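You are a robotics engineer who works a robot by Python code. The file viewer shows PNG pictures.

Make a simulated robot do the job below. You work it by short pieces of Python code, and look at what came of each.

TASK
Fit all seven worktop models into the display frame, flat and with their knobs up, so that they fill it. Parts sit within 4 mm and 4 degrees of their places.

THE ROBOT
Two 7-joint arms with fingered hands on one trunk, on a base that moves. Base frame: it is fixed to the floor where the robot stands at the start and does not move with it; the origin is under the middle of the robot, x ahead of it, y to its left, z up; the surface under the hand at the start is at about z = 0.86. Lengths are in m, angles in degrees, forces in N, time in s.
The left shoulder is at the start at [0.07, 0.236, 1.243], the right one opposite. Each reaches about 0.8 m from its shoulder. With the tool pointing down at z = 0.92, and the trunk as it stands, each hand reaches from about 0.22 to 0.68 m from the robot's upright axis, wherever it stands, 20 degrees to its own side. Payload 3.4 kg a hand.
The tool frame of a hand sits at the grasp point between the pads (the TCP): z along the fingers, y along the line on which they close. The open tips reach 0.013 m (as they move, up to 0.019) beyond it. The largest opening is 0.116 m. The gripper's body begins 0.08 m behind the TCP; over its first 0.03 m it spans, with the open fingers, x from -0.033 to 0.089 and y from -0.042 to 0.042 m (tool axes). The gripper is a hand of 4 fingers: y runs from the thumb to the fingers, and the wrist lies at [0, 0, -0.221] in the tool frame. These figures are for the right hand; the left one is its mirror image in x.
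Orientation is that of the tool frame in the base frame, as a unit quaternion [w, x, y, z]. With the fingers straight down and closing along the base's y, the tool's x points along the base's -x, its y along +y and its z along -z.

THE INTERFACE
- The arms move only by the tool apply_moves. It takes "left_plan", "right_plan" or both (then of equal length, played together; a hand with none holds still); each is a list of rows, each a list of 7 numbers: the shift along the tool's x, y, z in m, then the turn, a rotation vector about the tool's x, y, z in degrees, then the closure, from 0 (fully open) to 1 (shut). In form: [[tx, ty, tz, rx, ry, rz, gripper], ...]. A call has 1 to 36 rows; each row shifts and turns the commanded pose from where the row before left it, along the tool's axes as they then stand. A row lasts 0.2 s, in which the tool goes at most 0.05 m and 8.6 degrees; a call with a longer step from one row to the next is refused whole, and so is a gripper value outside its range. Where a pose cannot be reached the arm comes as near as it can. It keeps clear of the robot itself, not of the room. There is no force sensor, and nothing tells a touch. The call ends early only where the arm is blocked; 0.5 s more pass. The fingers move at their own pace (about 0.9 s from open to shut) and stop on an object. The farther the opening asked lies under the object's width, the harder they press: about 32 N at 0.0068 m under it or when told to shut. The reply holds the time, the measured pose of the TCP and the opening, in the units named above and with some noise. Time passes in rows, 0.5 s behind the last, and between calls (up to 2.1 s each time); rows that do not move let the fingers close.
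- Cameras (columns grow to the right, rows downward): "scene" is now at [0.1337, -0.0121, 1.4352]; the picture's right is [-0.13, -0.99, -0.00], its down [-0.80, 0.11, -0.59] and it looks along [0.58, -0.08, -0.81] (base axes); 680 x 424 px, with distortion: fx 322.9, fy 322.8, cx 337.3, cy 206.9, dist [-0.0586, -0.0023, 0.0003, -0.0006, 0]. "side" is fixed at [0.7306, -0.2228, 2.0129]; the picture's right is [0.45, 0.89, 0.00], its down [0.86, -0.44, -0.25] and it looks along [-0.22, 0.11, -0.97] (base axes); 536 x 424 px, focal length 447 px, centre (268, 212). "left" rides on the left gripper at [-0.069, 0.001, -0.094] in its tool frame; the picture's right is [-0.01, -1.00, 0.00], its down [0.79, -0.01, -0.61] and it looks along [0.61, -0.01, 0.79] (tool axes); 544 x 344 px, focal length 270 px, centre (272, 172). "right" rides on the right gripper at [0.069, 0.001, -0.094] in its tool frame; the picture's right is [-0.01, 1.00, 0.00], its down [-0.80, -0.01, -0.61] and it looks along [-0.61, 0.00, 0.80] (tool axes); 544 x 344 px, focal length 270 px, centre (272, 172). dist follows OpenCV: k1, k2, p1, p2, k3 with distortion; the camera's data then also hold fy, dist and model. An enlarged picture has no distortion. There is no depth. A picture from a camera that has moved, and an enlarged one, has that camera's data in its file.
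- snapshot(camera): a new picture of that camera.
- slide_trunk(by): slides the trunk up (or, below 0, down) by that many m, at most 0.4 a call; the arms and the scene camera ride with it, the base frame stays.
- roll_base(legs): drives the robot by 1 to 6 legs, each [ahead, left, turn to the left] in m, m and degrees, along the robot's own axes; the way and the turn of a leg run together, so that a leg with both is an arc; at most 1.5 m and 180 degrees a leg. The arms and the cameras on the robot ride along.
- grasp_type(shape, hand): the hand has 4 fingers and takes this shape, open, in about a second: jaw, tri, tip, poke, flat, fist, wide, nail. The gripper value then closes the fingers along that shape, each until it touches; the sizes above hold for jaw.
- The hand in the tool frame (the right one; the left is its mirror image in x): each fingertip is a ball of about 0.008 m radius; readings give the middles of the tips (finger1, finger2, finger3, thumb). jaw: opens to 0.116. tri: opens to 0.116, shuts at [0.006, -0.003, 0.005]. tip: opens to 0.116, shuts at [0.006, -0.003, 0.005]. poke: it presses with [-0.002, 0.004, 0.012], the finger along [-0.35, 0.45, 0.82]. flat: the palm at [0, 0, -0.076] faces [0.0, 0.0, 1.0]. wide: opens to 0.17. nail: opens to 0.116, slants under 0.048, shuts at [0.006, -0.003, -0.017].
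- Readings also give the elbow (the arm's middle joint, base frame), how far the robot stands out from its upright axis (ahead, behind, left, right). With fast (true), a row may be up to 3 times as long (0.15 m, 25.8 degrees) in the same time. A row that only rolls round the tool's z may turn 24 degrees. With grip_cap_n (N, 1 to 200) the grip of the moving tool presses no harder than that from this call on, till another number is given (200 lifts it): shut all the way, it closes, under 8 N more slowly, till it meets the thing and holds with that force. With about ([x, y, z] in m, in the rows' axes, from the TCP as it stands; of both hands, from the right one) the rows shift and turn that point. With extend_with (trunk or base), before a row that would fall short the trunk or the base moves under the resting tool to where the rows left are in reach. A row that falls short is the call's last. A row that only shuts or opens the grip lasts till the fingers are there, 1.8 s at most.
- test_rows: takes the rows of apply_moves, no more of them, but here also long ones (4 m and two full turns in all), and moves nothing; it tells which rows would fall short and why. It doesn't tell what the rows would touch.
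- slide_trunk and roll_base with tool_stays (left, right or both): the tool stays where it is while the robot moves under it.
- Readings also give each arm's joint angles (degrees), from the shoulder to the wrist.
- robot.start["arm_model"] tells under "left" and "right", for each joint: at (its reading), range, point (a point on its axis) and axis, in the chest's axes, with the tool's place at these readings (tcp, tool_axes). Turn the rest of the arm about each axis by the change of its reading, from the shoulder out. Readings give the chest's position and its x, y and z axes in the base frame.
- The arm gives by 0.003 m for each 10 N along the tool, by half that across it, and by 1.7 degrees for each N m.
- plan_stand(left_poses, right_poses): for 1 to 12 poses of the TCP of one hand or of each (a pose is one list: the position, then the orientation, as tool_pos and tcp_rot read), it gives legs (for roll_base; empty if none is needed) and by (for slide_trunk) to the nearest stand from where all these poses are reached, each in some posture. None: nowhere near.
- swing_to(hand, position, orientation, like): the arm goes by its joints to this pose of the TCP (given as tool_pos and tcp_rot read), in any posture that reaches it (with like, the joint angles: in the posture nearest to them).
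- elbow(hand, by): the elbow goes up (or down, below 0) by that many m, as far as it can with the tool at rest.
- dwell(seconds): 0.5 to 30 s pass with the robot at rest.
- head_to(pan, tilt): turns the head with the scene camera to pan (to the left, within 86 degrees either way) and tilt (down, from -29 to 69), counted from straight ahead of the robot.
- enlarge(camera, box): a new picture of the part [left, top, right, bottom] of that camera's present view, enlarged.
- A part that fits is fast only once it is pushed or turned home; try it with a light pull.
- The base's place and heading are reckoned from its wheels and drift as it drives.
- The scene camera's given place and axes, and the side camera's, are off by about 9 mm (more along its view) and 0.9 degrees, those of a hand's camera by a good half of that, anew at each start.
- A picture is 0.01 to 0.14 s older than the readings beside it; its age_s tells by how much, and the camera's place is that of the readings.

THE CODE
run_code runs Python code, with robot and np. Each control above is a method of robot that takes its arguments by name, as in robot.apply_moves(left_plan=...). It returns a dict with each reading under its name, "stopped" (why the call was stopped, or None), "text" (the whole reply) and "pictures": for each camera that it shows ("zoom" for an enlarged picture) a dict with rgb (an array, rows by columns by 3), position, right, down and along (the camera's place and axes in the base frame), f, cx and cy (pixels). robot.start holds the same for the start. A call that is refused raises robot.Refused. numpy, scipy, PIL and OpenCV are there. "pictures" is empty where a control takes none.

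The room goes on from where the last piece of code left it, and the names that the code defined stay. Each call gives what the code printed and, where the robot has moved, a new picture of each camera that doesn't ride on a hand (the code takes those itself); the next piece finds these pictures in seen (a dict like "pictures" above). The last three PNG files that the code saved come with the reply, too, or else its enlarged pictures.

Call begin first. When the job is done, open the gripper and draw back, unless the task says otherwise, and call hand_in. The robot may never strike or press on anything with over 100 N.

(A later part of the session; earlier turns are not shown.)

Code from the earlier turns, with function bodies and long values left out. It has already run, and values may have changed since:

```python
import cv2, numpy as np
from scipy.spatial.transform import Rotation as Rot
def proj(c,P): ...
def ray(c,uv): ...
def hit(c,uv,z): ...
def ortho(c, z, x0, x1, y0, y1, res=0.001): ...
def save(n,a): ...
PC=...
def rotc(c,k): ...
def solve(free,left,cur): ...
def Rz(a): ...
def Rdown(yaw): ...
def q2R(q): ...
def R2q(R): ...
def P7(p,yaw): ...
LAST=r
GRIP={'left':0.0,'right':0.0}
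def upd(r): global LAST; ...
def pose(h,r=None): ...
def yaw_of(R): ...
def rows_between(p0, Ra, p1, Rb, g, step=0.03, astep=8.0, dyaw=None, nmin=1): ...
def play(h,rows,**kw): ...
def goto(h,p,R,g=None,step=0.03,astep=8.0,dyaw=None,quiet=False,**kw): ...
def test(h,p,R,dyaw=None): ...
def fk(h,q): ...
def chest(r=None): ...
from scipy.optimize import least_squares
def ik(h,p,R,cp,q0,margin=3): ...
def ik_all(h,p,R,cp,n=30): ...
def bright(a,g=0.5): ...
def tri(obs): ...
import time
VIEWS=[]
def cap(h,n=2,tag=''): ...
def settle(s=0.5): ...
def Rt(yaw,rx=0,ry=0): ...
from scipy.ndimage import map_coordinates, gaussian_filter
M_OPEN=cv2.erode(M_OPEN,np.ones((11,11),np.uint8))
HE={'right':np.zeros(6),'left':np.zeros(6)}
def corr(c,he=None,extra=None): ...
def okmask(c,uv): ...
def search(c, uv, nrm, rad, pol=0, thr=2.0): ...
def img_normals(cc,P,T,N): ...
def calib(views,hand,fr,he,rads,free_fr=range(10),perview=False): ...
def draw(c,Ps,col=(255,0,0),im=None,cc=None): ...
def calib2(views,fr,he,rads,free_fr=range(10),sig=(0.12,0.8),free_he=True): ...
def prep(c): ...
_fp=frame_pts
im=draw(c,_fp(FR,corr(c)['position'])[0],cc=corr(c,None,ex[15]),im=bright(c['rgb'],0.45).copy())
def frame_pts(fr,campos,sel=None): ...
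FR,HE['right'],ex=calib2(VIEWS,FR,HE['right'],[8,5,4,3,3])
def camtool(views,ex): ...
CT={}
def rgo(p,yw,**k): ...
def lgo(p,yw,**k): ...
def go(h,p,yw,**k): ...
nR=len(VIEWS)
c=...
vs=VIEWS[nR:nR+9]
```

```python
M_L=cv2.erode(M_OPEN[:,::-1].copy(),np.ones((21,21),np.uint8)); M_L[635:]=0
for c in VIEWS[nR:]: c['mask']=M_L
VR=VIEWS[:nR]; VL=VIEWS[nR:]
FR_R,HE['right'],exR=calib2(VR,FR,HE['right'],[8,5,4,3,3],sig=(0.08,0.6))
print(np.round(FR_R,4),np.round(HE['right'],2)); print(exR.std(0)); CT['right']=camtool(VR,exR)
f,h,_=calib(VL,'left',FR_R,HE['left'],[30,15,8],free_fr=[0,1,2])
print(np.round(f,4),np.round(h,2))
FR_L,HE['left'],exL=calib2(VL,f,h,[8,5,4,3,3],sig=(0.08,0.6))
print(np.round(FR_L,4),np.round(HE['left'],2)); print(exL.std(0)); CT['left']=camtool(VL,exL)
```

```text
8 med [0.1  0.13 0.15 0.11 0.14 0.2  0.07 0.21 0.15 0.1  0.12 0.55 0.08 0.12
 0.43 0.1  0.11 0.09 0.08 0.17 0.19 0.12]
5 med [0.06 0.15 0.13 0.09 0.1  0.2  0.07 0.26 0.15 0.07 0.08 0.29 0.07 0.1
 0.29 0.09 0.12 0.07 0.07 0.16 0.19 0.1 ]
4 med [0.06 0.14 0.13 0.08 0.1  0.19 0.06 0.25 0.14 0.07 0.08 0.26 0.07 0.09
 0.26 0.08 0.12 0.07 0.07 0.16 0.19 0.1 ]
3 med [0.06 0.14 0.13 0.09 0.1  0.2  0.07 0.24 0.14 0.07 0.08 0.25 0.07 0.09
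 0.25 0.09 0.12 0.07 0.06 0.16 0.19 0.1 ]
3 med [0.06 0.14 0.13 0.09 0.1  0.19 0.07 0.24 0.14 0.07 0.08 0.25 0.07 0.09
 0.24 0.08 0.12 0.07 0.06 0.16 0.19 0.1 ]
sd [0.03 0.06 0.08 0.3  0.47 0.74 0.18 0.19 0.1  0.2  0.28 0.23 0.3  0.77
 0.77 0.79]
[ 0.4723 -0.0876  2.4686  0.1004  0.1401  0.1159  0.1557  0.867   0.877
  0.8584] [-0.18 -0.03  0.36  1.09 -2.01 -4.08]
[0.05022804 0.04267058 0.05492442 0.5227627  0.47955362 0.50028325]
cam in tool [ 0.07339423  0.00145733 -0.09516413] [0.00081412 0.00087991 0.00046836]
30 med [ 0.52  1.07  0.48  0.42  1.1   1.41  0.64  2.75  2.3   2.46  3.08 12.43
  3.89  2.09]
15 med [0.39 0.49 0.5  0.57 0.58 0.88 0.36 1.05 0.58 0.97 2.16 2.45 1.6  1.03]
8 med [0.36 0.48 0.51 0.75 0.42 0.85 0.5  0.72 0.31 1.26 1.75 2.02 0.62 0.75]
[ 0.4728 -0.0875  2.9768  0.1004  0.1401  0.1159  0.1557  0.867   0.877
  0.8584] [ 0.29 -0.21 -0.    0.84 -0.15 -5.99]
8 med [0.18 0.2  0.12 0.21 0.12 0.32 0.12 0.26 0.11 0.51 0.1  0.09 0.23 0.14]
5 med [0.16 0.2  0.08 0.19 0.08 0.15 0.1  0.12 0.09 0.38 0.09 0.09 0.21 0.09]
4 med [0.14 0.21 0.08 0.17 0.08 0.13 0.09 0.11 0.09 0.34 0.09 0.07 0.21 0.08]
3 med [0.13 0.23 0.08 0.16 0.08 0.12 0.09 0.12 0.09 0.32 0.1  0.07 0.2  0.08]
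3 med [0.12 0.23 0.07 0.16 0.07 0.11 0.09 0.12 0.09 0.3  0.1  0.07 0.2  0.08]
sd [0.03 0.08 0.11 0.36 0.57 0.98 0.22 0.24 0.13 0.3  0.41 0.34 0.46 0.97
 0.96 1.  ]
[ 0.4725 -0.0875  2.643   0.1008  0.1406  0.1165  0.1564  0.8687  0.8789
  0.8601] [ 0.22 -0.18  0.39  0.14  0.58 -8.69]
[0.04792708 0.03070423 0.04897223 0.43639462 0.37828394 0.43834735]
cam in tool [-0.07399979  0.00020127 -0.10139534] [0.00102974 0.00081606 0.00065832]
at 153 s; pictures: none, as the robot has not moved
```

```python
FR=np.array([0.4724,-0.0876,2.55,0.1006,0.1404,0.1162,0.1561,0.8673,0.8773,0.859])
_,HE['right'],exR=calib2(VR,FR,HE['right'],[4,3],free_fr=[],sig=(0.08,0.6)); CT['right']=camtool(VR,exR)
_,HE['left'],exL=calib2(VL,FR,HE['left'],[4,3],free_fr=[],sig=(0.08,0.6)); CT['left']=camtool(VL,exL)
print(HE,exR.mean(0),exL.mean(0))
for c,e in zip(VR+VL,list(exR)+list(exL)): c['ex']=e
PP={'black':[0.645,0.295,26],'orange':[0.73,0.077,-15],'white':[0.70,-0.15,-12],'blue':[0.67,-0.41,-7],'red':[0.455,-0.365,13],'green':[0.50,-0.555,28],'brown':[0.475,0.27,30]}
def look(h,n,yw,z=0.98,back=0.0,tag=None):
    # camera-side offset so that the piece is in the free part of the picture
    sx=1 if h=='right' else -1
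    p=np.array([PP[n][0],PP[n][1],z])-Rdown(yw)@np.array([sx*back,0,0])
    r=go(h,p,yw)
    if r['stopped']: raise RuntimeError('stopped')
    settle(); c=cap(h,tag=tag or n)
    if h=='left': c['mask']=M_L
    return c
n0=len(VIEWS)
for n,yw in [('green',120),('green',208),('red',193),('red',100),('red',13),('blue',30),('blue',139),('white',110),('white',22)]:
    look('right',n,yw,back=0.0)
rgo([0.6,-0.33,1.0],60)
vs=VIEWS[n0:n0+9]
save('a.png',np.vstack([np.hstack([cv2.resize(vs[i*3+j]['rgb'],(544,344)) for j in range(3)]) for i in range(3)]))
```

```text
4 med [0.08 0.15 0.16 0.08 0.15 0.27 0.09 0.2  0.16 0.09 0.12 0.27 0.09 0.15
 0.68 0.11 0.11 0.13 0.1  0.19 0.17 0.15]
3 med [0.09 0.15 0.16 0.07 0.13 0.26 0.08 0.2  0.13 0.1  0.09 0.25 0.06 0.12
 0.44 0.1  0.1  0.11 0.09 0.19 0.17 0.14]
sd [0.03 0.03 0.02 0.2  0.17 0.14]
cam in tool [ 0.07374818  0.00122141 -0.09601886] [0.00078802 0.00087775 0.00047418]
4 med [0.2  0.22 0.12 0.25 0.11 0.09 0.11 0.14 0.13 0.48 0.09 0.13 0.25 0.11]
3 med [0.21 0.23 0.09 0.29 0.1  0.08 0.1  0.16 0.1  0.46 0.1  0.11 0.15 0.09]
sd [0.03 0.04 0.03 0.26 0.22 0.17]
cam in tool [-7.34561052e-02  2.19698916e-05 -9.94993100e-02] [0.00113883 0.0008903  0.00071672]
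{'right': array([-0.18729083,  0.01943345,  0.28340235,  0.85363775, -1.77622643,
       -4.97665778]), 'left': array([ 0.24052168, -0.22924043,  0.45929935,  0.31950776, -0.13609986,
       -6.85618866])} [-0.00463521 -0.01247286  0.00053859  0.05536765 -0.02249508  0.01619628] [-0.01053402 -0.0195778  -0.00340932 -0.02251071 -0.08539436 -0.05296739]
right at [ 0.4996 -0.5526  0.9796] err mm [-0.4  2.4 -0.4] rot err [ 0.44 -0.39 -0.  ] j [117.3, 102.1, -121.5, 119.1, -96.9, 88.1, -11.7] w 0.1157
right at [ 0.4995 -0.5565  0.9804] err mm [-0.5 -1.5  0.4] rot err [-0.25  0.53  0.02] j [112.6, 100.9, -117.3, 118.5, -96.2, 88.0, -99.5] w 0.1157
right at [ 0.4568 -0.3645  0.9818] err mm [1.8 0.5 1.8] rot err [0.11 0.01 0.21] j [104.9, 81.2, -116.0, 143.8, -97.9, 81.4, -40.8] w 0.1157
right at [ 0.4566 -0.3663  0.9787] err mm [ 1.6 -1.3 -1.3] rot err [ 0.07  0.09 -0.34] j [102.1, 81.5, -114.5, 143.8, -99.1, 81.0, 52.6] w 0.1157
right at [ 0.4563 -0.3655  0.9791] err mm [ 1.3 -0.5 -0.9] rot err [ 0.    0.   43.21] j [99.0, 81.5, -111.2, 144.0, -99.2, 81.7, 96.3] w 0.1157
right at [ 0.67   -0.4097  0.9799] err mm [ 0.   0.3 -0.1] rot err [0.08 0.14 0.27] j [98.2, 53.9, -108.9, 90.2, -85.1, 77.6, 94.5] w 0.1157
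right at [ 0.6704 -0.4096  0.9802] err mm [0.4 0.4 0.2] rot err [ 0.13 -0.29 -0.47] j [97.7, 54.2, -107.9, 90.5, -85.7, 77.9, -13.7] w 0.1157
right at [ 0.7003 -0.1484  0.9799] err mm [ 0.3  1.6 -0.1] rot err [-0.32 -0.06  0.2 ] j [92.0, 10.5, -103.0, 66.1, -83.4, 79.4, 34.3] w 0.1157
right at [ 0.6986 -0.153   0.9789] err mm [-1.4 -3.  -1.1] rot err [-0.13  0.09  0.37] j [93.0, 11.3, -104.7, 67.1, -81.7, 78.3, 122.0] w 0.1157
right at [ 0.6001 -0.329   1.0007] err mm [0.1 1.  0.7] rot err [ 0.36  0.07 -0.51] j [100.3, 55.2, -106.0, 111.7, -87.3, 80.4, 85.7] w 0.1157
at 184 s; pictures: scene, side, a.png
```

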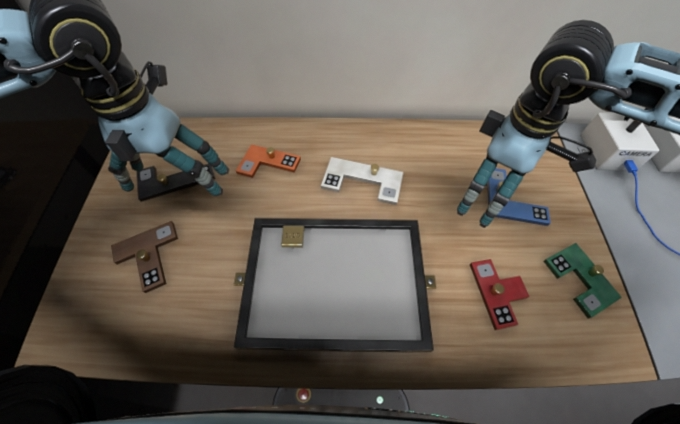

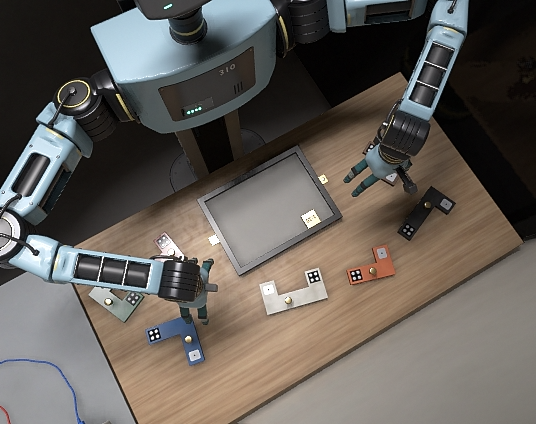

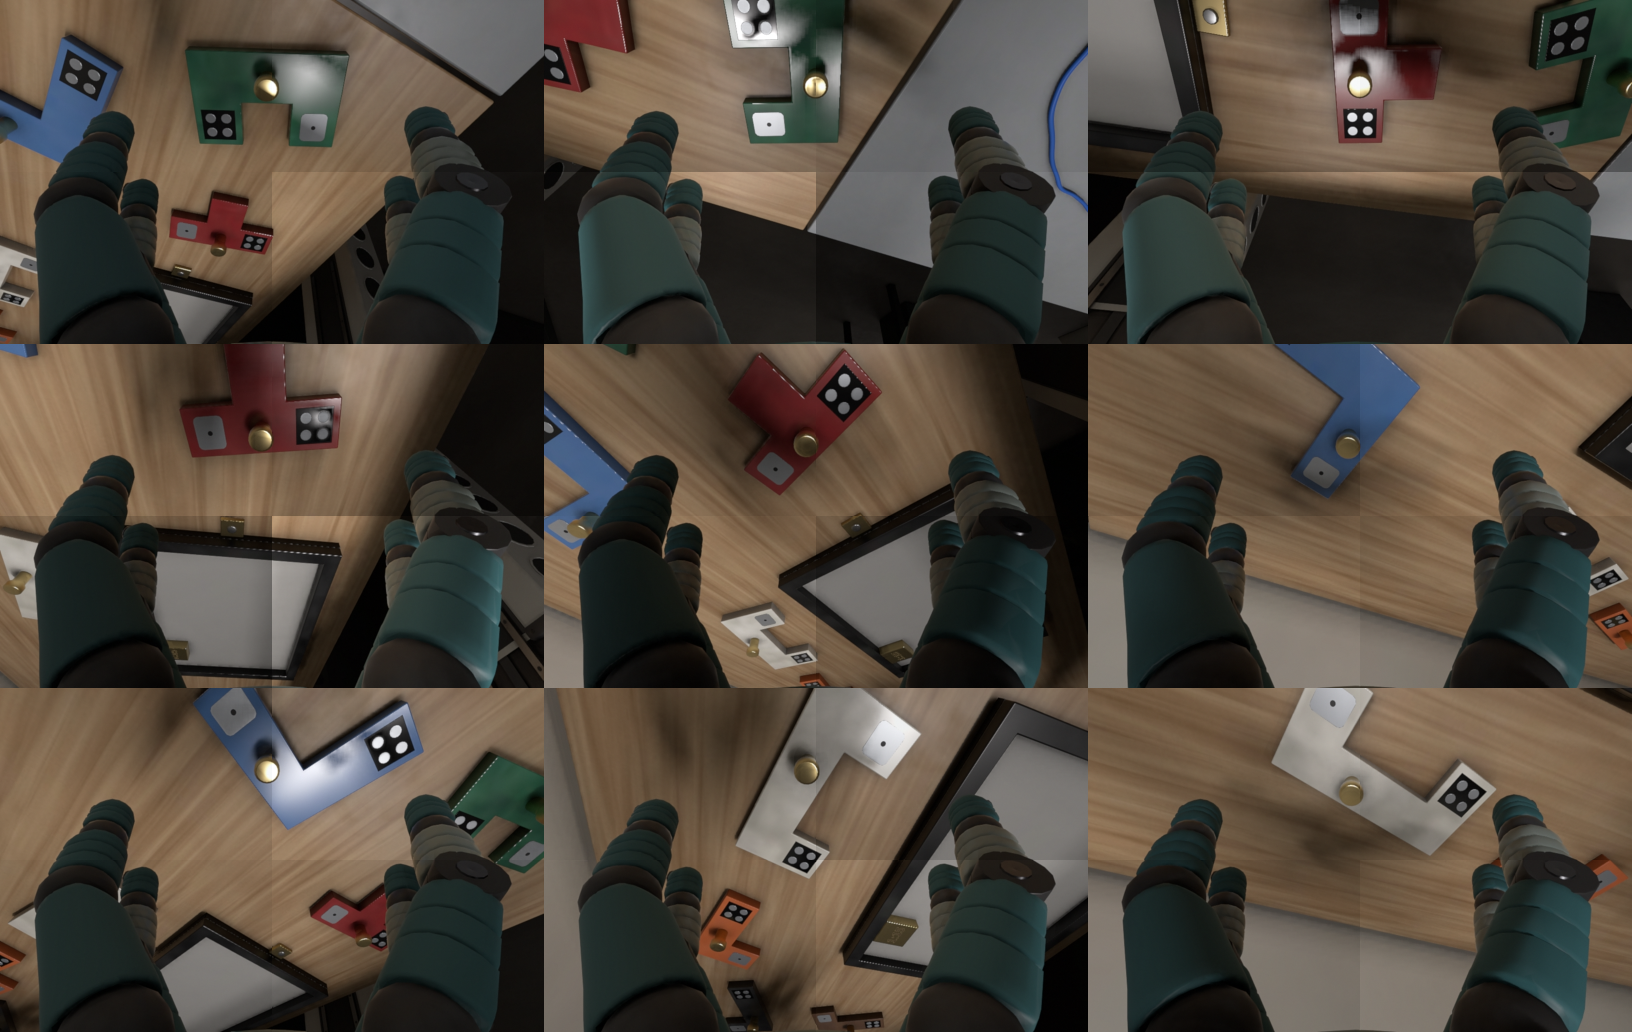

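```python
n1=len(VIEWS)
for n,yw in [('brown',0),('brown',120),('black',71),('black',-20),('orange',30),('orange',120)]:
    look('left',n,yw,z=0.98,back=0.02)
    print(LAST['stands out'])
lgo([0.6,0.2,1.03],60)
ims=[]
for n in PP:
    vs=[c for c in VIEWS[n0:] if c['tag']==n][:2]
    x,y,_=PP[n]
    for c in vs: ims.append(bright(ortho(corr(c),0.871,x-0.12,x+0.12,y-0.12,y+0.12,0.0008)[:300,:300],0.7))
for im in ims: cv2.drawMarker(im,(150,150),(0,255,0),cv2.MARKER_CROSS,12,1)
save('a.png',np.vstack([np.hstack(ims[0:8:2]),np.hstack(ims[1:8:2])]))
save('b.png',np.vstack([np.hstack(ims[8::2]),np.hstack(ims[9::2])]))
```

```text
left at [0.4554 0.2724 0.9804] err mm [0.4 2.4 0.4] rot err [ 0.11 -0.34 -0.11] j [116.5, 110.8, -122.5, 135.3, -102.0, 90.8, -62.8] w 0.1159
[0.523, 0.263, 0.57, 0.514]
left at [0.4841 0.2493 0.9804] err mm [-0.9 -3.4  0.4] rot err [-0.26  0.02  0.25] j [112.6, 99.3, -120.5, 131.5, -97.9, 86.2, 63.9] w 0.1159
[0.523, 0.263, 0.577, 0.514]
left at [0.6405 0.275  0.9819] err mm [ 2.  -1.1  1.9] rot err [-0.07  0.09 -0.12] j [108.5, 67.2, -121.5, 92.7, -83.4, 75.4, 3.8] w 0.1159
[0.563, 0.263, 0.547, 0.514]
left at [0.6255 0.3043 0.9803] err mm [-0.7  2.5  0.3] rot err [ 0.02  0.11 -0.04] j [109.8, 72.2, -121.6, 93.5, -84.8, 77.0, -90.6] w 0.1159
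[0.562, 0.263, 0.554, 0.514]
left at [0.7122 0.0658 0.9802] err mm [-0.5 -1.2  0.2] rot err [0.11 0.03 0.02] j [101.5, 31.3, -116.0, 77.3, -75.6, 73.0, -18.1] w 0.1159
[0.643, 0.263, 0.432, 0.516]
left at [0.7395 0.0604 0.9792] err mm [-0.5  0.7 -0.8] rot err [ 0.04 -0.16  0.1 ] j [101.4, 24.6, -119.5, 66.5, -70.0, 72.0, 66.4] w 0.1159
[0.662, 0.263, 0.404, 0.516]
left at [0.5988 0.1995 1.0335] err mm [-1.2 -0.5  3.5] rot err [-0.04 -0.16  0.26] j [117.9, 68.6, -120.2, 110.3, -82.3, 82.8, 9.1] w 0.1159
at 206 s; pictures: scene, side, a.png, b.png
```

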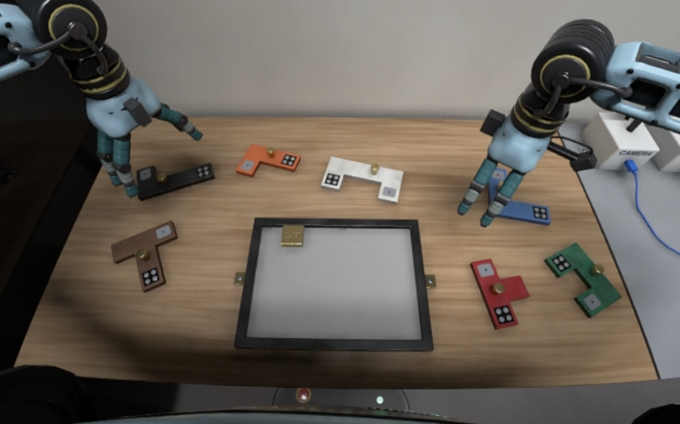

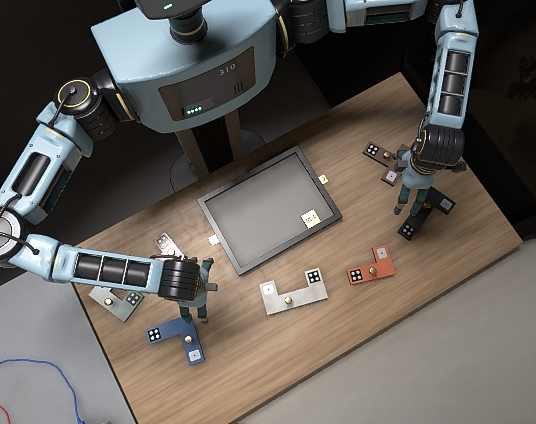

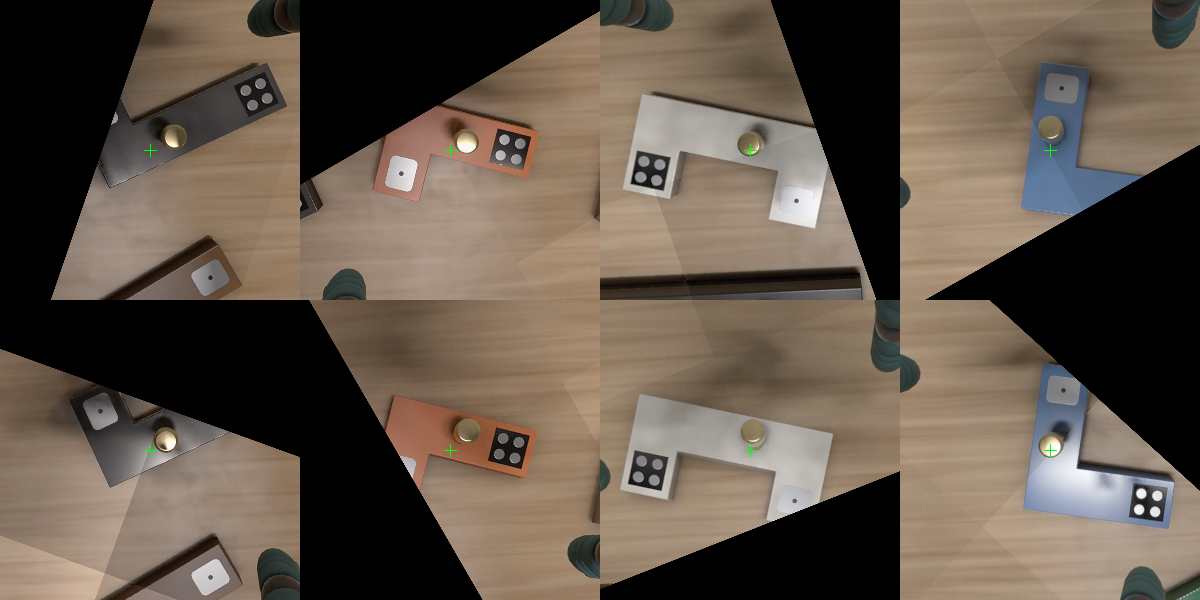

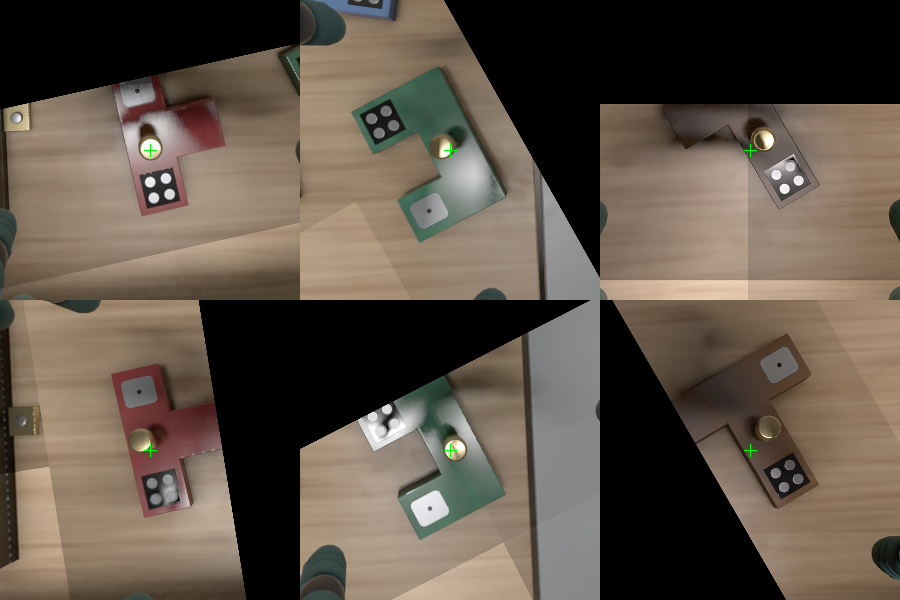

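```python
PITCH=0.0399
DEC={'black':((0,0),(1,3),0),'orange':((1,0),(0,2),0),'white':((1,3),(1,0),1),'blue':((0,0),(2,2),1),'red':((0,0),(2,0),1),'green':((2,0),(0,0),1),'brown':((0,2),(2,1),1)}
GEO=dict(g=0.0013,t=0.012,hh=0.014,co=0.0066,cr=0.0042,sl=0.0135,ss=0.0112,P=PITCH,kh=0.028)
def piece_feats(n,G=None):
    G=G or GEO; P_=G['P']; cells,kn=PC[n]; cs=set(cells)
    ctr=lambda rc: np.array([-(rc[0]-kn[0])*P_,-(rc[1]-kn[1])*P_])
    F=[] # x y z tx ty nx ny pol kind
    for rc in cells:
        for d in [(1,0),(-1,0),(0,1),(0,-1)]:
            if (rc[0]+d[0],rc[1]+d[1]) in cs: continue
            nn=-np.array(d,float); tt=np.array([-nn[1],nn[0]])
            for s in np.arange(-0.015,0.0151,0.003):
                p=ctr(rc)+nn*(P_/2-G['g'])+tt*s
                F.append([*p,0,*tt,*nn,0,0]); F.append([*p,-G['t'],*tt,*nn,0,1])
    sk,hb,ax=DEC[n]
    for nn in np.array([(1,0),(-1,0),(0,1),(0,-1)],float):
        tt=np.array([-nn[1],nn[0]])
        for s in np.arange(-0.012,0.0121,0.003): F.append([*(ctr(hb)+nn*G['hh']+tt*s),0,*tt,*nn,0,2])
        h=G['sl'] if abs(nn[ax])>0.5 else G['ss']
        for s in np.arange(-0.006,0.0061,0.002): F.append([*(ctr(sk)+nn*h+tt*s),0,*tt,*nn,0,3])
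    for a in (1,-1):
        for b in (1,-1):
            for th in np.arange(8)*np.pi/4:
                nn=np.array([np.cos(th),np.sin(th)]); F.append([*(ctr(hb)+np.array([a,b])*G['co']+nn*G['cr']),0,-nn[1],nn[0],*nn,-1,4])
    F=np.array(F); z=np.zeros((len(F),1))
    return F[:,:3],np.hstack([F[:,3:5],z]),np.hstack([F[:,5:7],z]),F[:,7],F[:,8].astype(int)
def pR(ps): return Rot.from_rotvec([ps[4],ps[5],0],degrees=True).as_matrix()@Rz(ps[3])   # ps = x y ztop yaw tiltx tilty
def seg_dist(Pw,cam,A,B):
    # distance of the sight lines to the segment A-B
    d=cam-Pw; L=np.linalg.norm(d,axis=1); d=d/L[:,None]; out=np.full(len(Pw),9.)
    for s in np.linspace(0,1,8):
        q=A+(B-A)*s-Pw; t=np.clip(np.sum(q*d,1),0,L); out=np.minimum(out,np.linalg.norm(q-t[:,None]*d,axis=1))
    return out
def piece_obs(c,cc,n,ps,rad,kinds_use=(0,2,3,4),G=None,thr=3,front_top=False):
    P,T,N,pol,kind=piece_feats(n,G); R=pR(ps); Pw=P@R.T+ps[:3]; Tw=T@R.T; Nw=N@R.T
    uv,nr,ok=img_normals(cc,Pw,Tw,Nw)
    facing=np.sum((cc['position']-Pw)*Nw,1)>0
    ok&=np.isin(kind,kinds_use)&~((kind==1)&~facing)
    if not front_top: ok&=~((kind==0)&facing)
    ok&=seg_dist(Pw,cc['position'],ps[:3],ps[:3]+R[:,2]*GEO['kh'])>0.0115
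    pxmm=cc['f']/np.median((Pw-cc['position'])@cc['along'])/1000
    m=np.zeros_like(uv); good=np.zeros(len(uv),bool)
    for kk,rr in [((0,1),rad),((2,3),min(rad,max(2,2.0*pxmm))),((4,),min(rad,max(2,1.5*pxmm)))]:
        i=np.where(ok&np.isin(kind,kk))[0]
        if len(i): m[i],good[i],_=search(c,uv[i],nr[i],rr,pol[i],thr)
    return good,m[good],nr[good],kind[good]
def fit_piece(n,views,ps,rads,free=(0,1,2,3),gfree=(),kinds_use=(0,2,3,4),shift=True,verbose=True,cams=None,sigv=0.5):
    ps=np.array(ps,float); G=dict(GEO); free=list(free); sc=np.array([1e-3]*3+[1]*3); nv=len(views)
    cams=cams or [corr(c,None,c.get('ex')) for c in views]; sh=np.zeros((nv,3)); nf=len(free);ng=len(gfree)
    for rad in rads:
        ku=kinds_use if rad<7 else (0,)
        mk=lambda i,s:{**cams[i],'position':cams[i]['position']+s/1000}
        obs=[piece_obs(c,mk(i,sh[i]),n,ps,rad,ku,G,front_top=rad>=7) for i,c in enumerate(views)]
        def un(x):
            p2=ps.copy();p2[free]+=x[:nf]*sc[free]; G2=dict(G)
            if rad<7:
                for k,v in zip(gfree,x[nf:nf+ng]): G2[k]+=v*1e-3
            return p2,G2,(sh+x[nf+ng:].reshape(-1,3) if shift else sh)
        P0=piece_feats(n,G)[0]
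        def res(x,split=False):
            p2,G2,s2=un(x); Pw=(piece_feats(n,G2)[0] if ng else P0)@pR(p2).T+p2[:3]
            out=[np.sum((proj(mk(i,s2[i]),Pw[o[0]])-o[1])*o[2],1) for i,o in enumerate(obs)]
            if split: return out
            return np.concatenate(out+[s2.ravel()/sigv*0.5,x[:nf+ng]*0.02])
        s=least_squares(res,np.zeros(nf+ng+(3*nv if shift else 0)),loss='cauchy',f_scale=max(0.5,rad/5),max_nfev=20,diff_step=None)
        rr=res(s.x,True); ps,G,sh=un(s.x)
    if verbose: print(n,np.round(ps[:3],4),np.round(ps[3:],2),{k:round(G[k]*1000,2) for k in gfree},'med',[(len(a),round(float(np.median(np.abs(a))),2) if len(a) else None) for a in rr])
    fit_piece.J=s.jac; fit_piece.sh=sh; fit_piece.rr=rr; fit_piece.obs=obs
    return ps,G
INIT={'black':[0.657,0.279,25],'orange':[0.742,0.068,-14],'white':[0.708,-0.154,-11],'blue':[0.680,-0.413,-7],'red':[0.462,-0.362,12],'green':[0.504,-0.556,28],'brown':[0.490,0.259,30]}
PS={};GS={}
t0=time.time()
for n in INIT:
    vs=[c for c in VIEWS[n0:] if c['tag']==n]
    ps,_=fit_piece(n,vs,[*INIT[n][:2],0.872,INIT[n][2],0,0],[16,10,7],shift=False,verbose=False)
    PS[n],GS[n]=fit_piece(n,vs,ps,[5,4,3],gfree=('g','hh','co','cr','sl','ss'))
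print(time.time()-t0)
def drawp(c,n,ps,im=None,cc=None,col=(255,255,0)):
    P,T,N,pol,kind=piece_feats(n); return draw(c,(P@pR(ps).T+ps[:3])[kind!=1],col,im,cc)
ims=[]
for n in INIT:
    c=[c for c in VIEWS[n0:] if c['tag']==n][1]; ims.append(drawp(c,n,PS[n])[:344,272:816])
ims.append(ims[0]*0)
save('a.png',np.vstack([np.hstack(ims[i:i+2]) for i in range(0,8,2)]))
```

```text
black [0.6566 0.2821 0.8693] [24.79  0.    0.  ] {'g': np.float64(0.91), 'hh': np.float64(13.91), 'co': np.float64(6.49), 'cr': np.float64(4.31), 'sl': np.float64(13.07), 'ss': np.float64(11.13)} med [(134, 0.19), (85, 0.15)]
orange [0.7429 0.0687 0.8587] [-13.42   0.     0.  ] {'g': np.float64(0.04), 'hh': np.float64(12.92), 'co': np.float64(6.55), 'cr': np.float64(4.96), 'sl': np.float64(14.02), 'ss': np.float64(11.6)} med [(67, 0.27), (52, 0.17)]
white [ 0.7065 -0.1551  0.8712] [-11.7   0.    0. ] {'g': np.float64(0.99), 'hh': np.float64(13.72), 'co': np.float64(6.48), 'cr': np.float64(4.31), 'sl': np.float64(12.81), 'ss': np.float64(11.02)} med [(161, 0.24), (168, 0.18)]
blue [ 0.6789 -0.4142  0.8723] [-7.86  0.    0.  ] {'g': np.float64(0.9), 'hh': np.float64(13.87), 'co': np.float64(6.49), 'cr': np.float64(4.08), 'sl': np.float64(12.98), 'ss': np.float64(10.98)} med [(82, 0.13), (171, 0.2)]
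red [ 0.4639 -0.3651  0.8712] [13.04  0.    0.  ] {'g': np.float64(0.95), 'hh': np.float64(13.83), 'co': np.float64(6.5), 'cr': np.float64(4.2), 'sl': np.float64(13.03), 'ss': np.float64(11.09)} med [(166, 0.34), (155, 0.19), (150, 0.17)]
green [ 0.5064 -0.5555  0.8718] [27.59  0.    0.  ] {'g': np.float64(1.2), 'hh': np.float64(13.73), 'co': np.float64(6.47), 'cr': np.float64(4.18), 'sl': np.float64(12.99), 'ss': np.float64(11.07)} med [(166, 0.3), (166, 0.29)]
brown [0.4884 0.2608 0.8708] [30.47  0.    0.  ] {'g': np.float64(0.79), 'hh': np.float64(13.9), 'co': np.float64(6.48), 'cr': np.float64(4.11), 'sl': np.float64(13.05), 'ss': np.float64(11.03)} med [(141, 0.47), (155, 0.2)]
8.200705289840698
at 206 s; pictures: a.png
```

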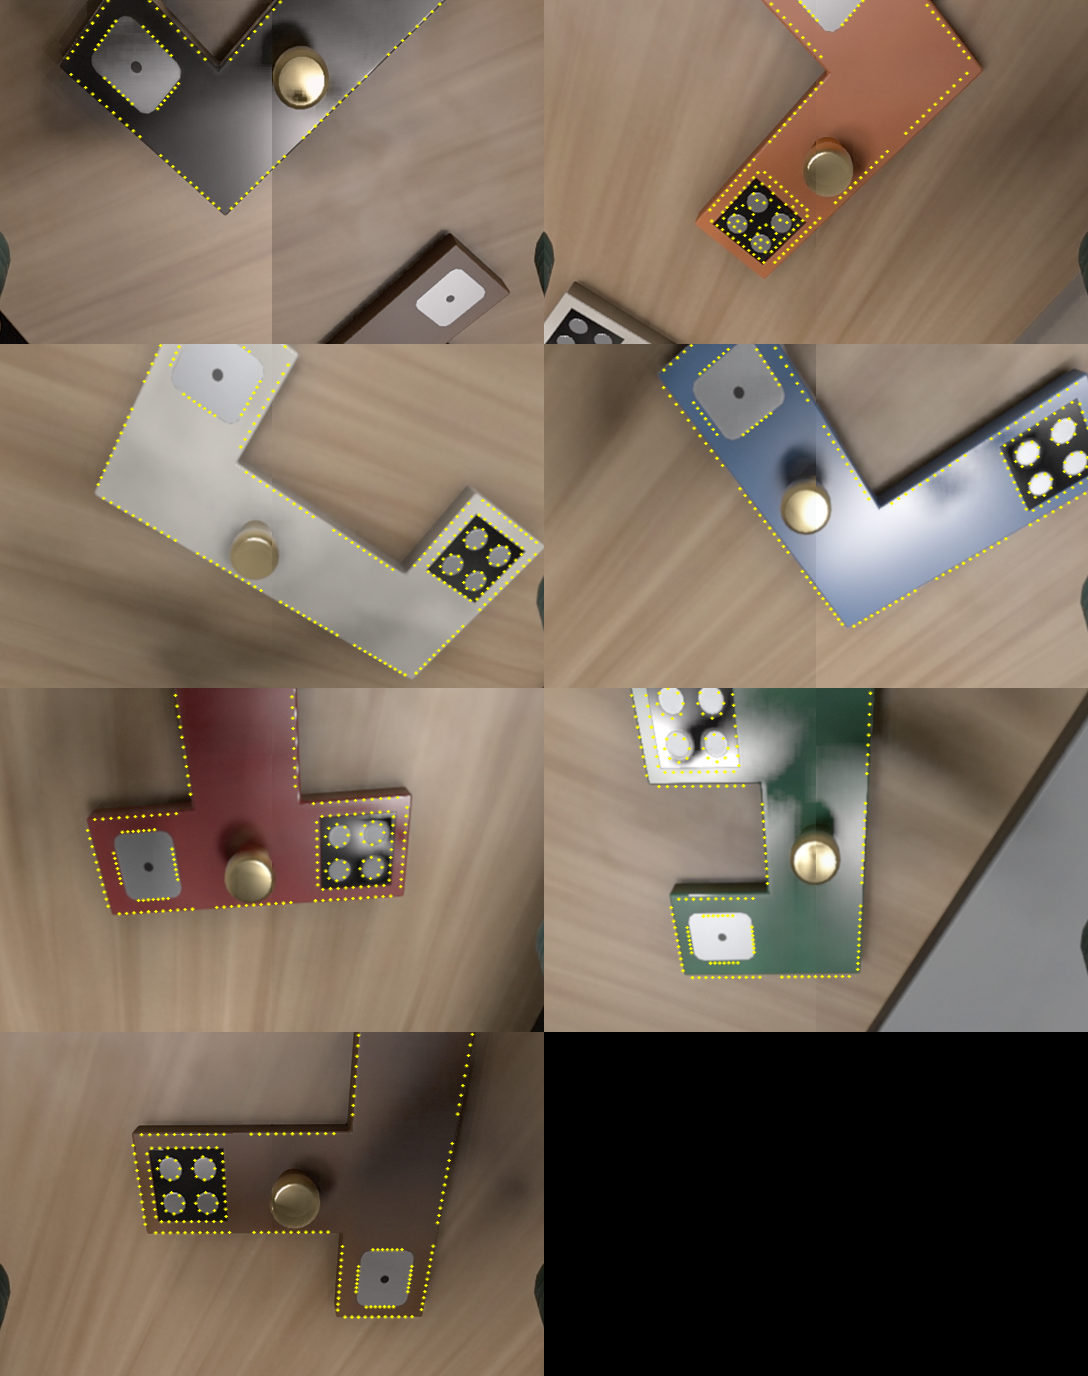

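```python
GEO.update(g=0.00095,hh=0.01385,co=0.00649,cr=0.0042,sl=0.0130,ss=0.01105)
for n in INIT:
    vs=[c for c in VIEWS[n0:] if c['tag']==n]
    ps=PS[n].copy()
    if n=='orange': ps=np.array([0.742,0.068,0.871,-14,0,0]); ps,_=fit_piece(n,vs,ps,[12,8],free=(0,1,3),shift=False,verbose=False)
    ps[2]=0.8711
    PS[n],_=fit_piece(n,vs,ps,[5,4,3],free=(0,1,3))
    fit_piece(n,vs,PS[n],[4,3],gfree=('t',),kinds_use=(0,1,2,3,4))
# oblique close view of the white knob
rgo([0.60,-0.17,0.95],25); settle()
ck=cap('right',tag='white_obl')
psk,_=fit_piece('white',[ck],PS['white'],[6,4,3],free=(0,1,2,3),shift=False)
cc=corr(ck); u=proj(cc,psk[:3]+[0,0,0.014])/2
b=[int(u[0])-45,int(u[1])-29,int(u[0])+45,int(u[1])+28]
z=robot.enlarge(camera='right',box=b)['pictures']['zoom']; z['hand']='right'; z['cx']-=.5; z['cy']-=.5
th=np.linspace(0,2*np.pi,30)
ring=lambda r,h: psk[:3]+np.stack([r*np.cos(th),r*np.sin(th),0*th+h],1)
zz=corr(z); zz.update(rgb=cv2.resize(z['rgb'],None,fx=2,fy=2,interpolation=cv2.INTER_CUBIC),f=zz['f']*2,cx=zz['cx']*2+.5,cy=zz['cy']*2+.5)
im=draw(zz,np.vstack([ring(.006,0),ring(.009,.028),ring(.009,0.02)]),(255,0,0),cc=zz)
save('a.png',im)
```

```text
black [0.6567 0.282  0.8711] [24.78  0.    0.  ] {} med [(134, 0.23), (84, 0.17)]
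black [0.6567 0.2821 0.8695] [24.77  0.    0.  ] {'t': np.float64(20.77)} med [(167, 0.25), (98, 0.25)]
orange [0.7409 0.0681 0.8711] [-14.03   0.     0.  ] {} med [(161, 0.26), (127, 0.2)]
orange [0.741  0.0681 0.8713] [-14.02   0.     0.  ] {'t': np.float64(14.0)} med [(184, 0.35), (141, 0.18)]
white [ 0.7065 -0.155   0.8711] [-11.69   0.     0.  ] {} med [(160, 0.21), (168, 0.23)]
white [ 0.7066 -0.1551  0.8706] [-11.71   0.     0.  ] {'t': np.float64(12.56)} med [(212, 0.37), (205, 0.28)]
blue [ 0.679  -0.4142  0.8711] [-7.86  0.    0.  ] {} med [(82, 0.15), (171, 0.26)]
blue [ 0.6789 -0.4142  0.8703] [-7.87  0.    0.  ] {'t': np.float64(0.24)} med [(115, 0.24), (203, 0.25)]
red [ 0.4639 -0.3651  0.8711] [13.03  0.    0.  ] {} med [(166, 0.34), (155, 0.19), (150, 0.19)]
red [ 0.4639 -0.3651  0.871 ] [13.03  0.    0.  ] {'t': np.float64(13.31)} med [(167, 0.34), (165, 0.17), (192, 0.23)]
green [ 0.5062 -0.5553  0.8711] [27.57  0.    0.  ] {} med [(166, 0.21), (166, 0.48)]
green [ 0.5063 -0.5554  0.8719] [27.62  0.    0.  ] {'t': np.float64(12.29)} med [(218, 0.24), (179, 0.51)]
brown [0.4883 0.2608 0.8711] [30.56  0.    0.  ] {} med [(139, 0.59), (156, 0.25)]
brown [0.4883 0.2607 0.8708] [30.56  0.    0.  ] {'t': np.float64(13.88)} med [(140, 0.59), (194, 0.24)]
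right at [ 0.5999 -0.1701  0.9496] err mm [-0.1 -0.1 -0.4] rot err [-0.06 -0.25  0.18] j [90.5, 25.4, -104.5, 98.8, -92.2, 75.7, 138.2] w 0.1157
white [ 0.707  -0.1545  0.8707] [-11.5   0.    0. ] {} med [(159, 0.18)]
at 208 s; pictures: scene, side, a.png
```

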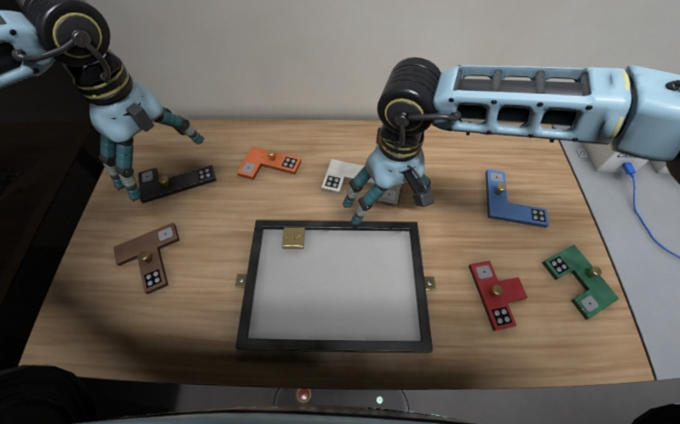

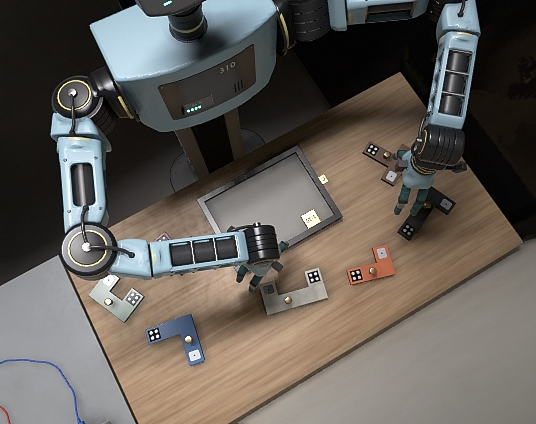

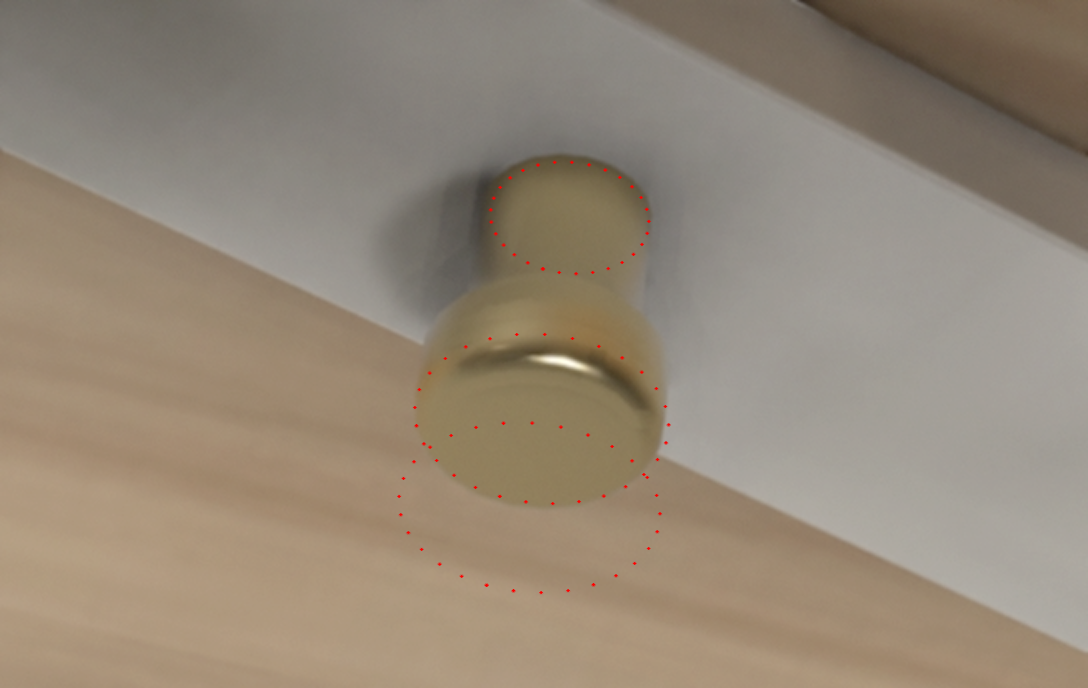

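```python
GEO['kh']=0.022
SX={'right':1,'left':-1}
def gp(h): return np.array([0.019*SX[h],0,0.0045])   # middle between the tips of the camera-side pair
def tool_from_cam(cc,h):
    Rc=np.stack([cc['right'],cc['down'],cc['along']],1); R=Rc@CT[h][1].T
    return cc['position']-R@CT[h][0],R
def hover_pose(h,ps,yw,hc):
    R=Rdown(yw); return ps[:3]+[0,0,hc]-R@gp(h),R
def check(h,p,R,tol=0.006):
    p1,R1=pose(h)
    if np.linalg.norm(p1-p)>tol or np.degrees(np.linalg.norm(Rot.from_matrix(R1@R.T).as_rotvec()))>1.5: raise RuntimeError('fell short: '+LAST['text'][:300])
h='right'
p,R=hover_pose(h,PS['white'],22,0.075); go(h,p,22,g=0.7); check(h,p,R)
p,R=hover_pose(h,PS['white'],22,0.042); go(h,p,22,step=0.015); check(h,p,R)
settle(); c=cap(h,tag='hover')
print(LAST[h+'_fingertips'])
pt,Rt_=tool_from_cam(corr(c),h)
im=drawp(c,'white',PS['white'])
im=draw(c,np.array(LAST[h+'_fingertips'])@Rt_.T+pt,(255,0,0),im)
save('a.png',im)
```

```text
right at [ 0.7233 -0.1488  0.9484] err mm [-0.8 -0.9 -2.2] rot err [-0.29  0.29  0.01] j [86.9, 5.6, -100.4, 53.7, -86.2, 79.7, 115.8] w 0.0372
right at [ 0.7249 -0.1474  0.9185] err mm [0.8 0.5 0.9] rot err [ 0.2  -0.43 -0.1 ] j [83.9, 4.5, -101.4, 51.5, -87.6, 76.3, 115.1] w 0.0344
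[[0.0187, 0.0251, 0.0047], [-0.0199, 0.0243, 0.0042], [-0.0195, -0.0253, 0.0047], [0.019, -0.0249, 0.0043]]
at 212 s; pictures: scene, side, a.png
```

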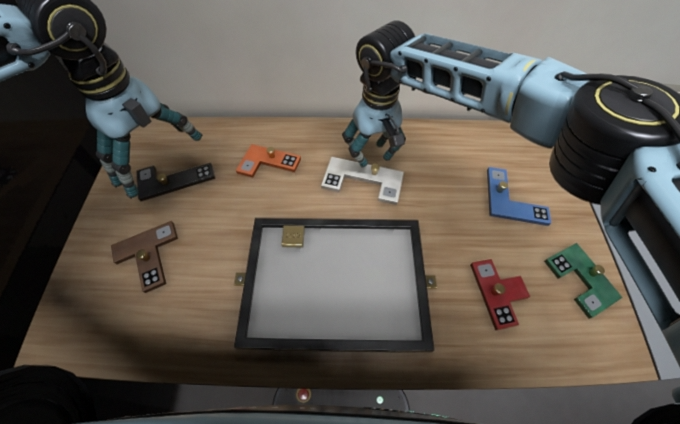

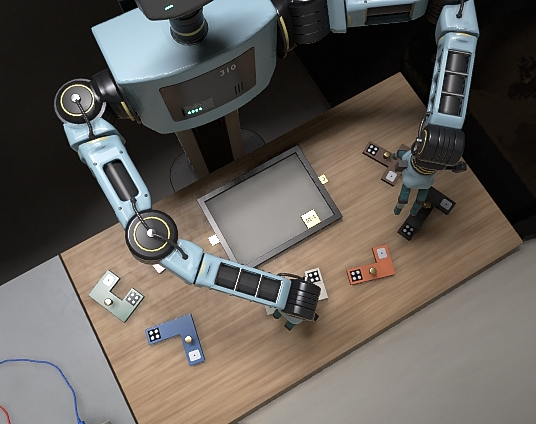

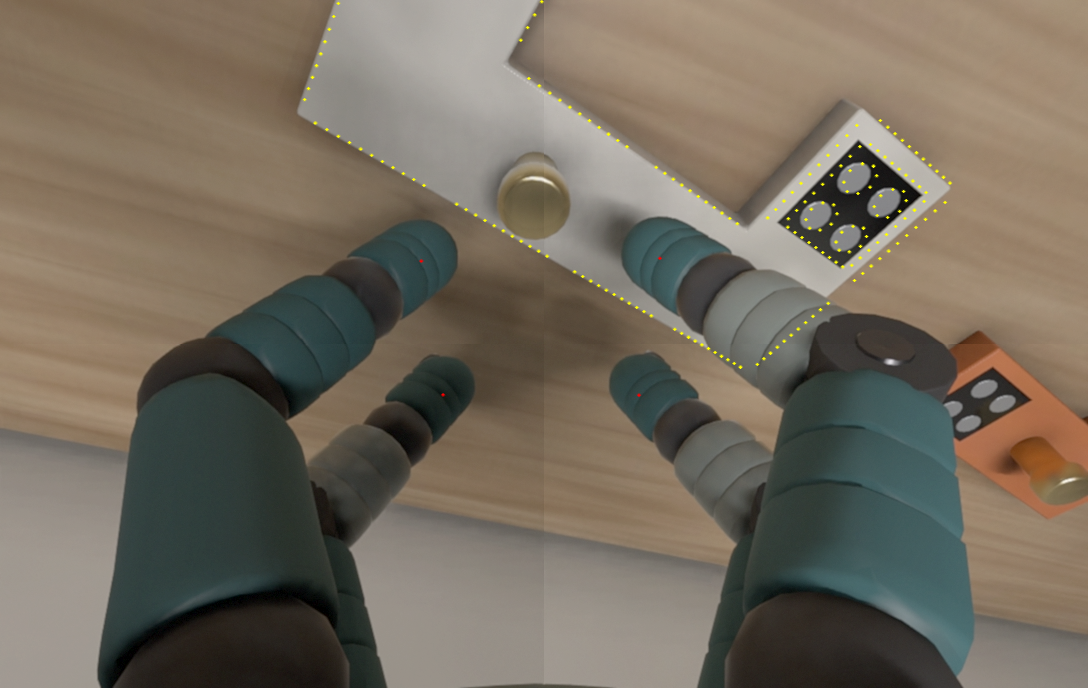

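```python
def fmask(h,ytip,dil=9):
    Lp=[(465,245,1),(440,213,1),(392,215,1),(270,282,.85),(148,357,.6),(122,430,.55),(92,688,.3),(395,688,.3),(370,545,.5),(481,400,.8),(478,350,.8),(462,290,1)]
    Rp=[(615,243,1),(642,210,1),(690,213,1),(800,275,.85),(860,305,.7),(945,320,.65),(965,380,.6),(985,640,.3),(970,688,.3),(690,688,.3),(718,545,.5),(603,400,.8),(605,350,.8),(618,290,1)]
    d=(0.025-ytip)*4700; m=np.ones((688,1088),np.uint8)
    cv2.fillPoly(m,[np.array([(x+d*w,y) for x,y,w in Lp],np.int32)],0); cv2.fillPoly(m,[np.array([(x-d*w,y) for x,y,w in Rp],np.int32)],0)
    if h=='left': m=m[:,::-1].copy(); m[635:]=0; dil+=10
    return cv2.erode(m,np.ones((dil,dil),np.uint8))
def capm(h,tag='',n=2):
    c=cap(h,n=n,tag=tag); tips=np.array(LAST[h+'_fingertips']); yt=np.abs(tips[:,1])
    if yt.mean()>0.06: c['mask']=M_OPEN if h=='right' else M_L
    else: c['mask']=fmask(h,yt.min())&fmask(h,yt.max())
    return c
def show(c,items=(),frame=False,cc=None):
    im=bright(c['rgb'],0.7).copy(); cc=cc or corr(c,None,c.get('ex'))
    for n,ps in items: im=drawp(c,n,ps,im,cc)
    if frame: im=draw(c,_fp(FR,cc['position'])[0],(255,0,0),im,cc)
    if c.get('mask') is not None:
        cs,_=cv2.findContours(cv2.resize(1-c['mask'],im.shape[1::-1],interpolation=cv2.INTER_NEAREST),cv2.RETR_LIST,cv2.CHAIN_APPROX_SIMPLE); cv2.drawContours(im,cs,-1,(0,0,255),1)
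    return im
def see_piece(c,n,ps0,free=(0,1,2,3),rads=(14,10,6,4,3),cc=None):
    cc=cc or corr(c,None,c.get('ex'))
    big=[r for r in rads if r>=7]; ps=np.array(ps0,float)
    if big: ps,_=fit_piece(n,[c],ps,big,free=[f for f in free if f in (0,1,3)],shift=False,verbose=False,cams=[cc])
    ps,_=fit_piece(n,[c],ps,[r for r in rads if r<7],free=free,shift=False,cams=[cc])
    return ps
def relmove(h,pt,Rt0,pd,Rd,g=None,step=0.01,astep=4,**kw):
    return play(h,rows_between(pt,Rt0,pd,Rd,GRIP[h] if g is None else g,step,astep),**kw)
c['mask']=fmask(h,0.025)
ps=see_piece(c,'white',PS['white'])
pd,Rd=hover_pose(h,ps,22,0.014)
print('move',np.round((pd-pt)*1000,1))
relmove(h,pt,Rt_,pd,Rd); settle()
c=capm(h,'low'); ps=see_piece(c,'white',ps); pt,Rt_=tool_from_cam(corr(c),h)
print('knob base in tool minus grip point',np.round((Rt_.T@(ps[:3]-pt)-gp(h))*1000,2), LAST[h+'_tool_pos'],pt)
save('a.png',show(c,[('white',ps)]))
```

```text
white [ 0.7071 -0.1562  0.87  ] [-11.69   0.     0.  ] {} med [(122, 0.27)]
move [ -0.9  -2.1 -29.2]
white [ 0.7066 -0.1546  0.87  ] [-11.72   0.     0.  ] {} med [(99, 0.45)]
knob base in tool minus grip point [-1.64  0.61 14.02] [0.7232, -0.1499, 0.8893] [ 0.72300804 -0.14877096  0.8885312 ]
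at 213 s; pictures: scene, side, a.png
```

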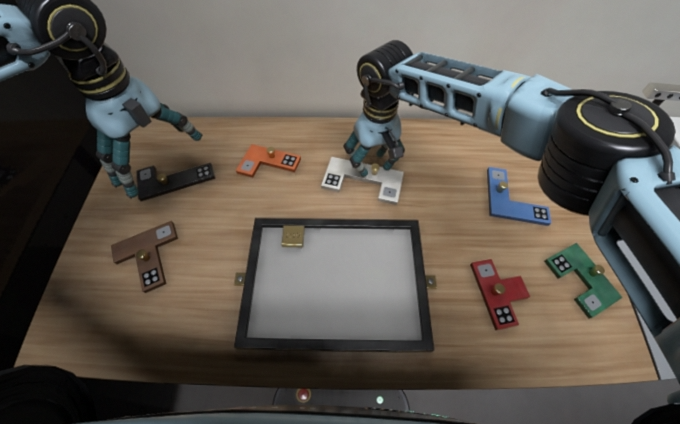

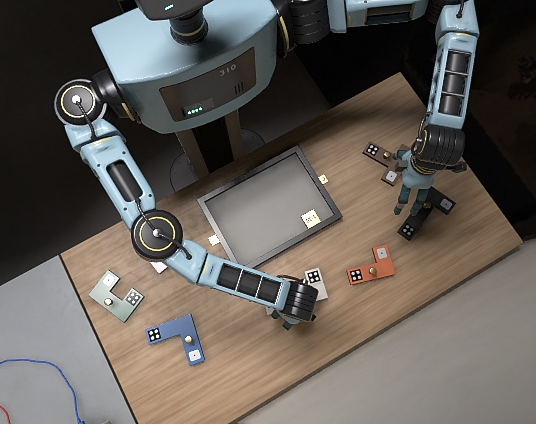

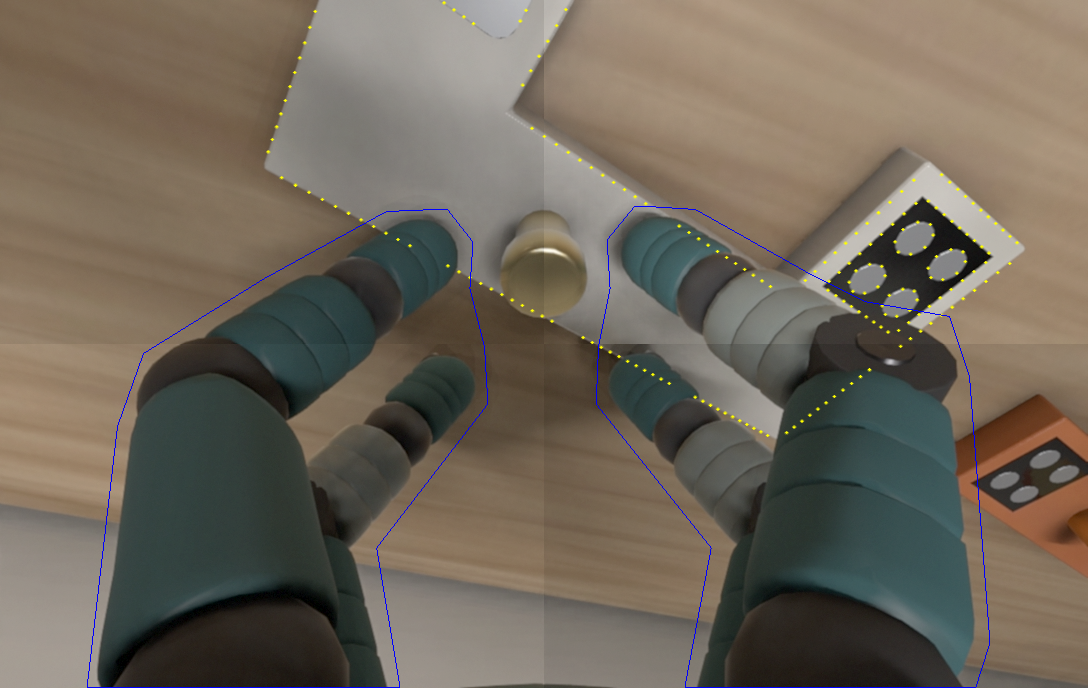

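```python
for it in range(3):
    pd,Rd=hover_pose(h,ps,22,0.0108)
    relmove(h,pt,Rt_,pd,Rd); settle()
    c=capm(h,'low'); ps=see_piece(c,'white',ps); pt,Rt_=tool_from_cam(corr(c),h)
    e=(Rt_.T@(ps[:3]-pt)-gp(h))*1000
    print('knob base in tool minus grip point',np.round(e,2))
    if abs(e[0])<0.5 and abs(e[1])<0.7 and abs(e[2]-10.8)<0.8: break
r=play(h,[[0,0,0,0,0,0,0.8]]); print(r[h+'_fingertips'],r[h+'_gripper_width'])
r=play(h,[[0,0,0,0,0,0,1.0]],grip_cap_n=12); settle(); r=LAST;print(r[h+'_fingertips'],r[h+'_gripper_width'])
c=capm(h,'grip'); ps2=see_piece(c,'white',ps,free=range(6)); pt,Rt_=tool_from_cam(corr(c),h)
print('knob base in tool minus grip point',np.round((Rt_.T@(ps2[:3]-pt)-gp(h))*1000,2))
save('a.png',show(c,[('white',ps2)]))
```

```text
white [ 0.7077 -0.1543  0.871 ] [-11.63   0.     0.  ] {} med [(92, 0.39)]
knob base in tool minus grip point [ 0.55 -1.21 10.53]
white [ 0.7079 -0.1555  0.871 ] [-11.67   0.     0.  ] {} med [(93, 0.47)]
knob base in tool minus grip point [ 0.02  0.38 10.89]
[[0.0186, 0.0185, 0.0047], [-0.0188, 0.0181, 0.0043], [-0.0187, -0.0198, 0.0039], [0.0195, -0.0207, 0.005]] 0.0233
[[0.0192, 0.0116, 0.0037], [-0.019, 0.0061, 0.0033], [-0.0188, -0.0058, 0.0032], [0.0185, -0.0121, 0.0035]] 0.0069
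white [ 0.7078 -0.1555  0.8713] [-1.179e+01 -4.100e-01 -1.000e-02] {} med [(106, 0.39)]
knob base in tool minus grip point [ 0.04 -0.08 10.26]
at 218 s; pictures: scene, side, a.png
```

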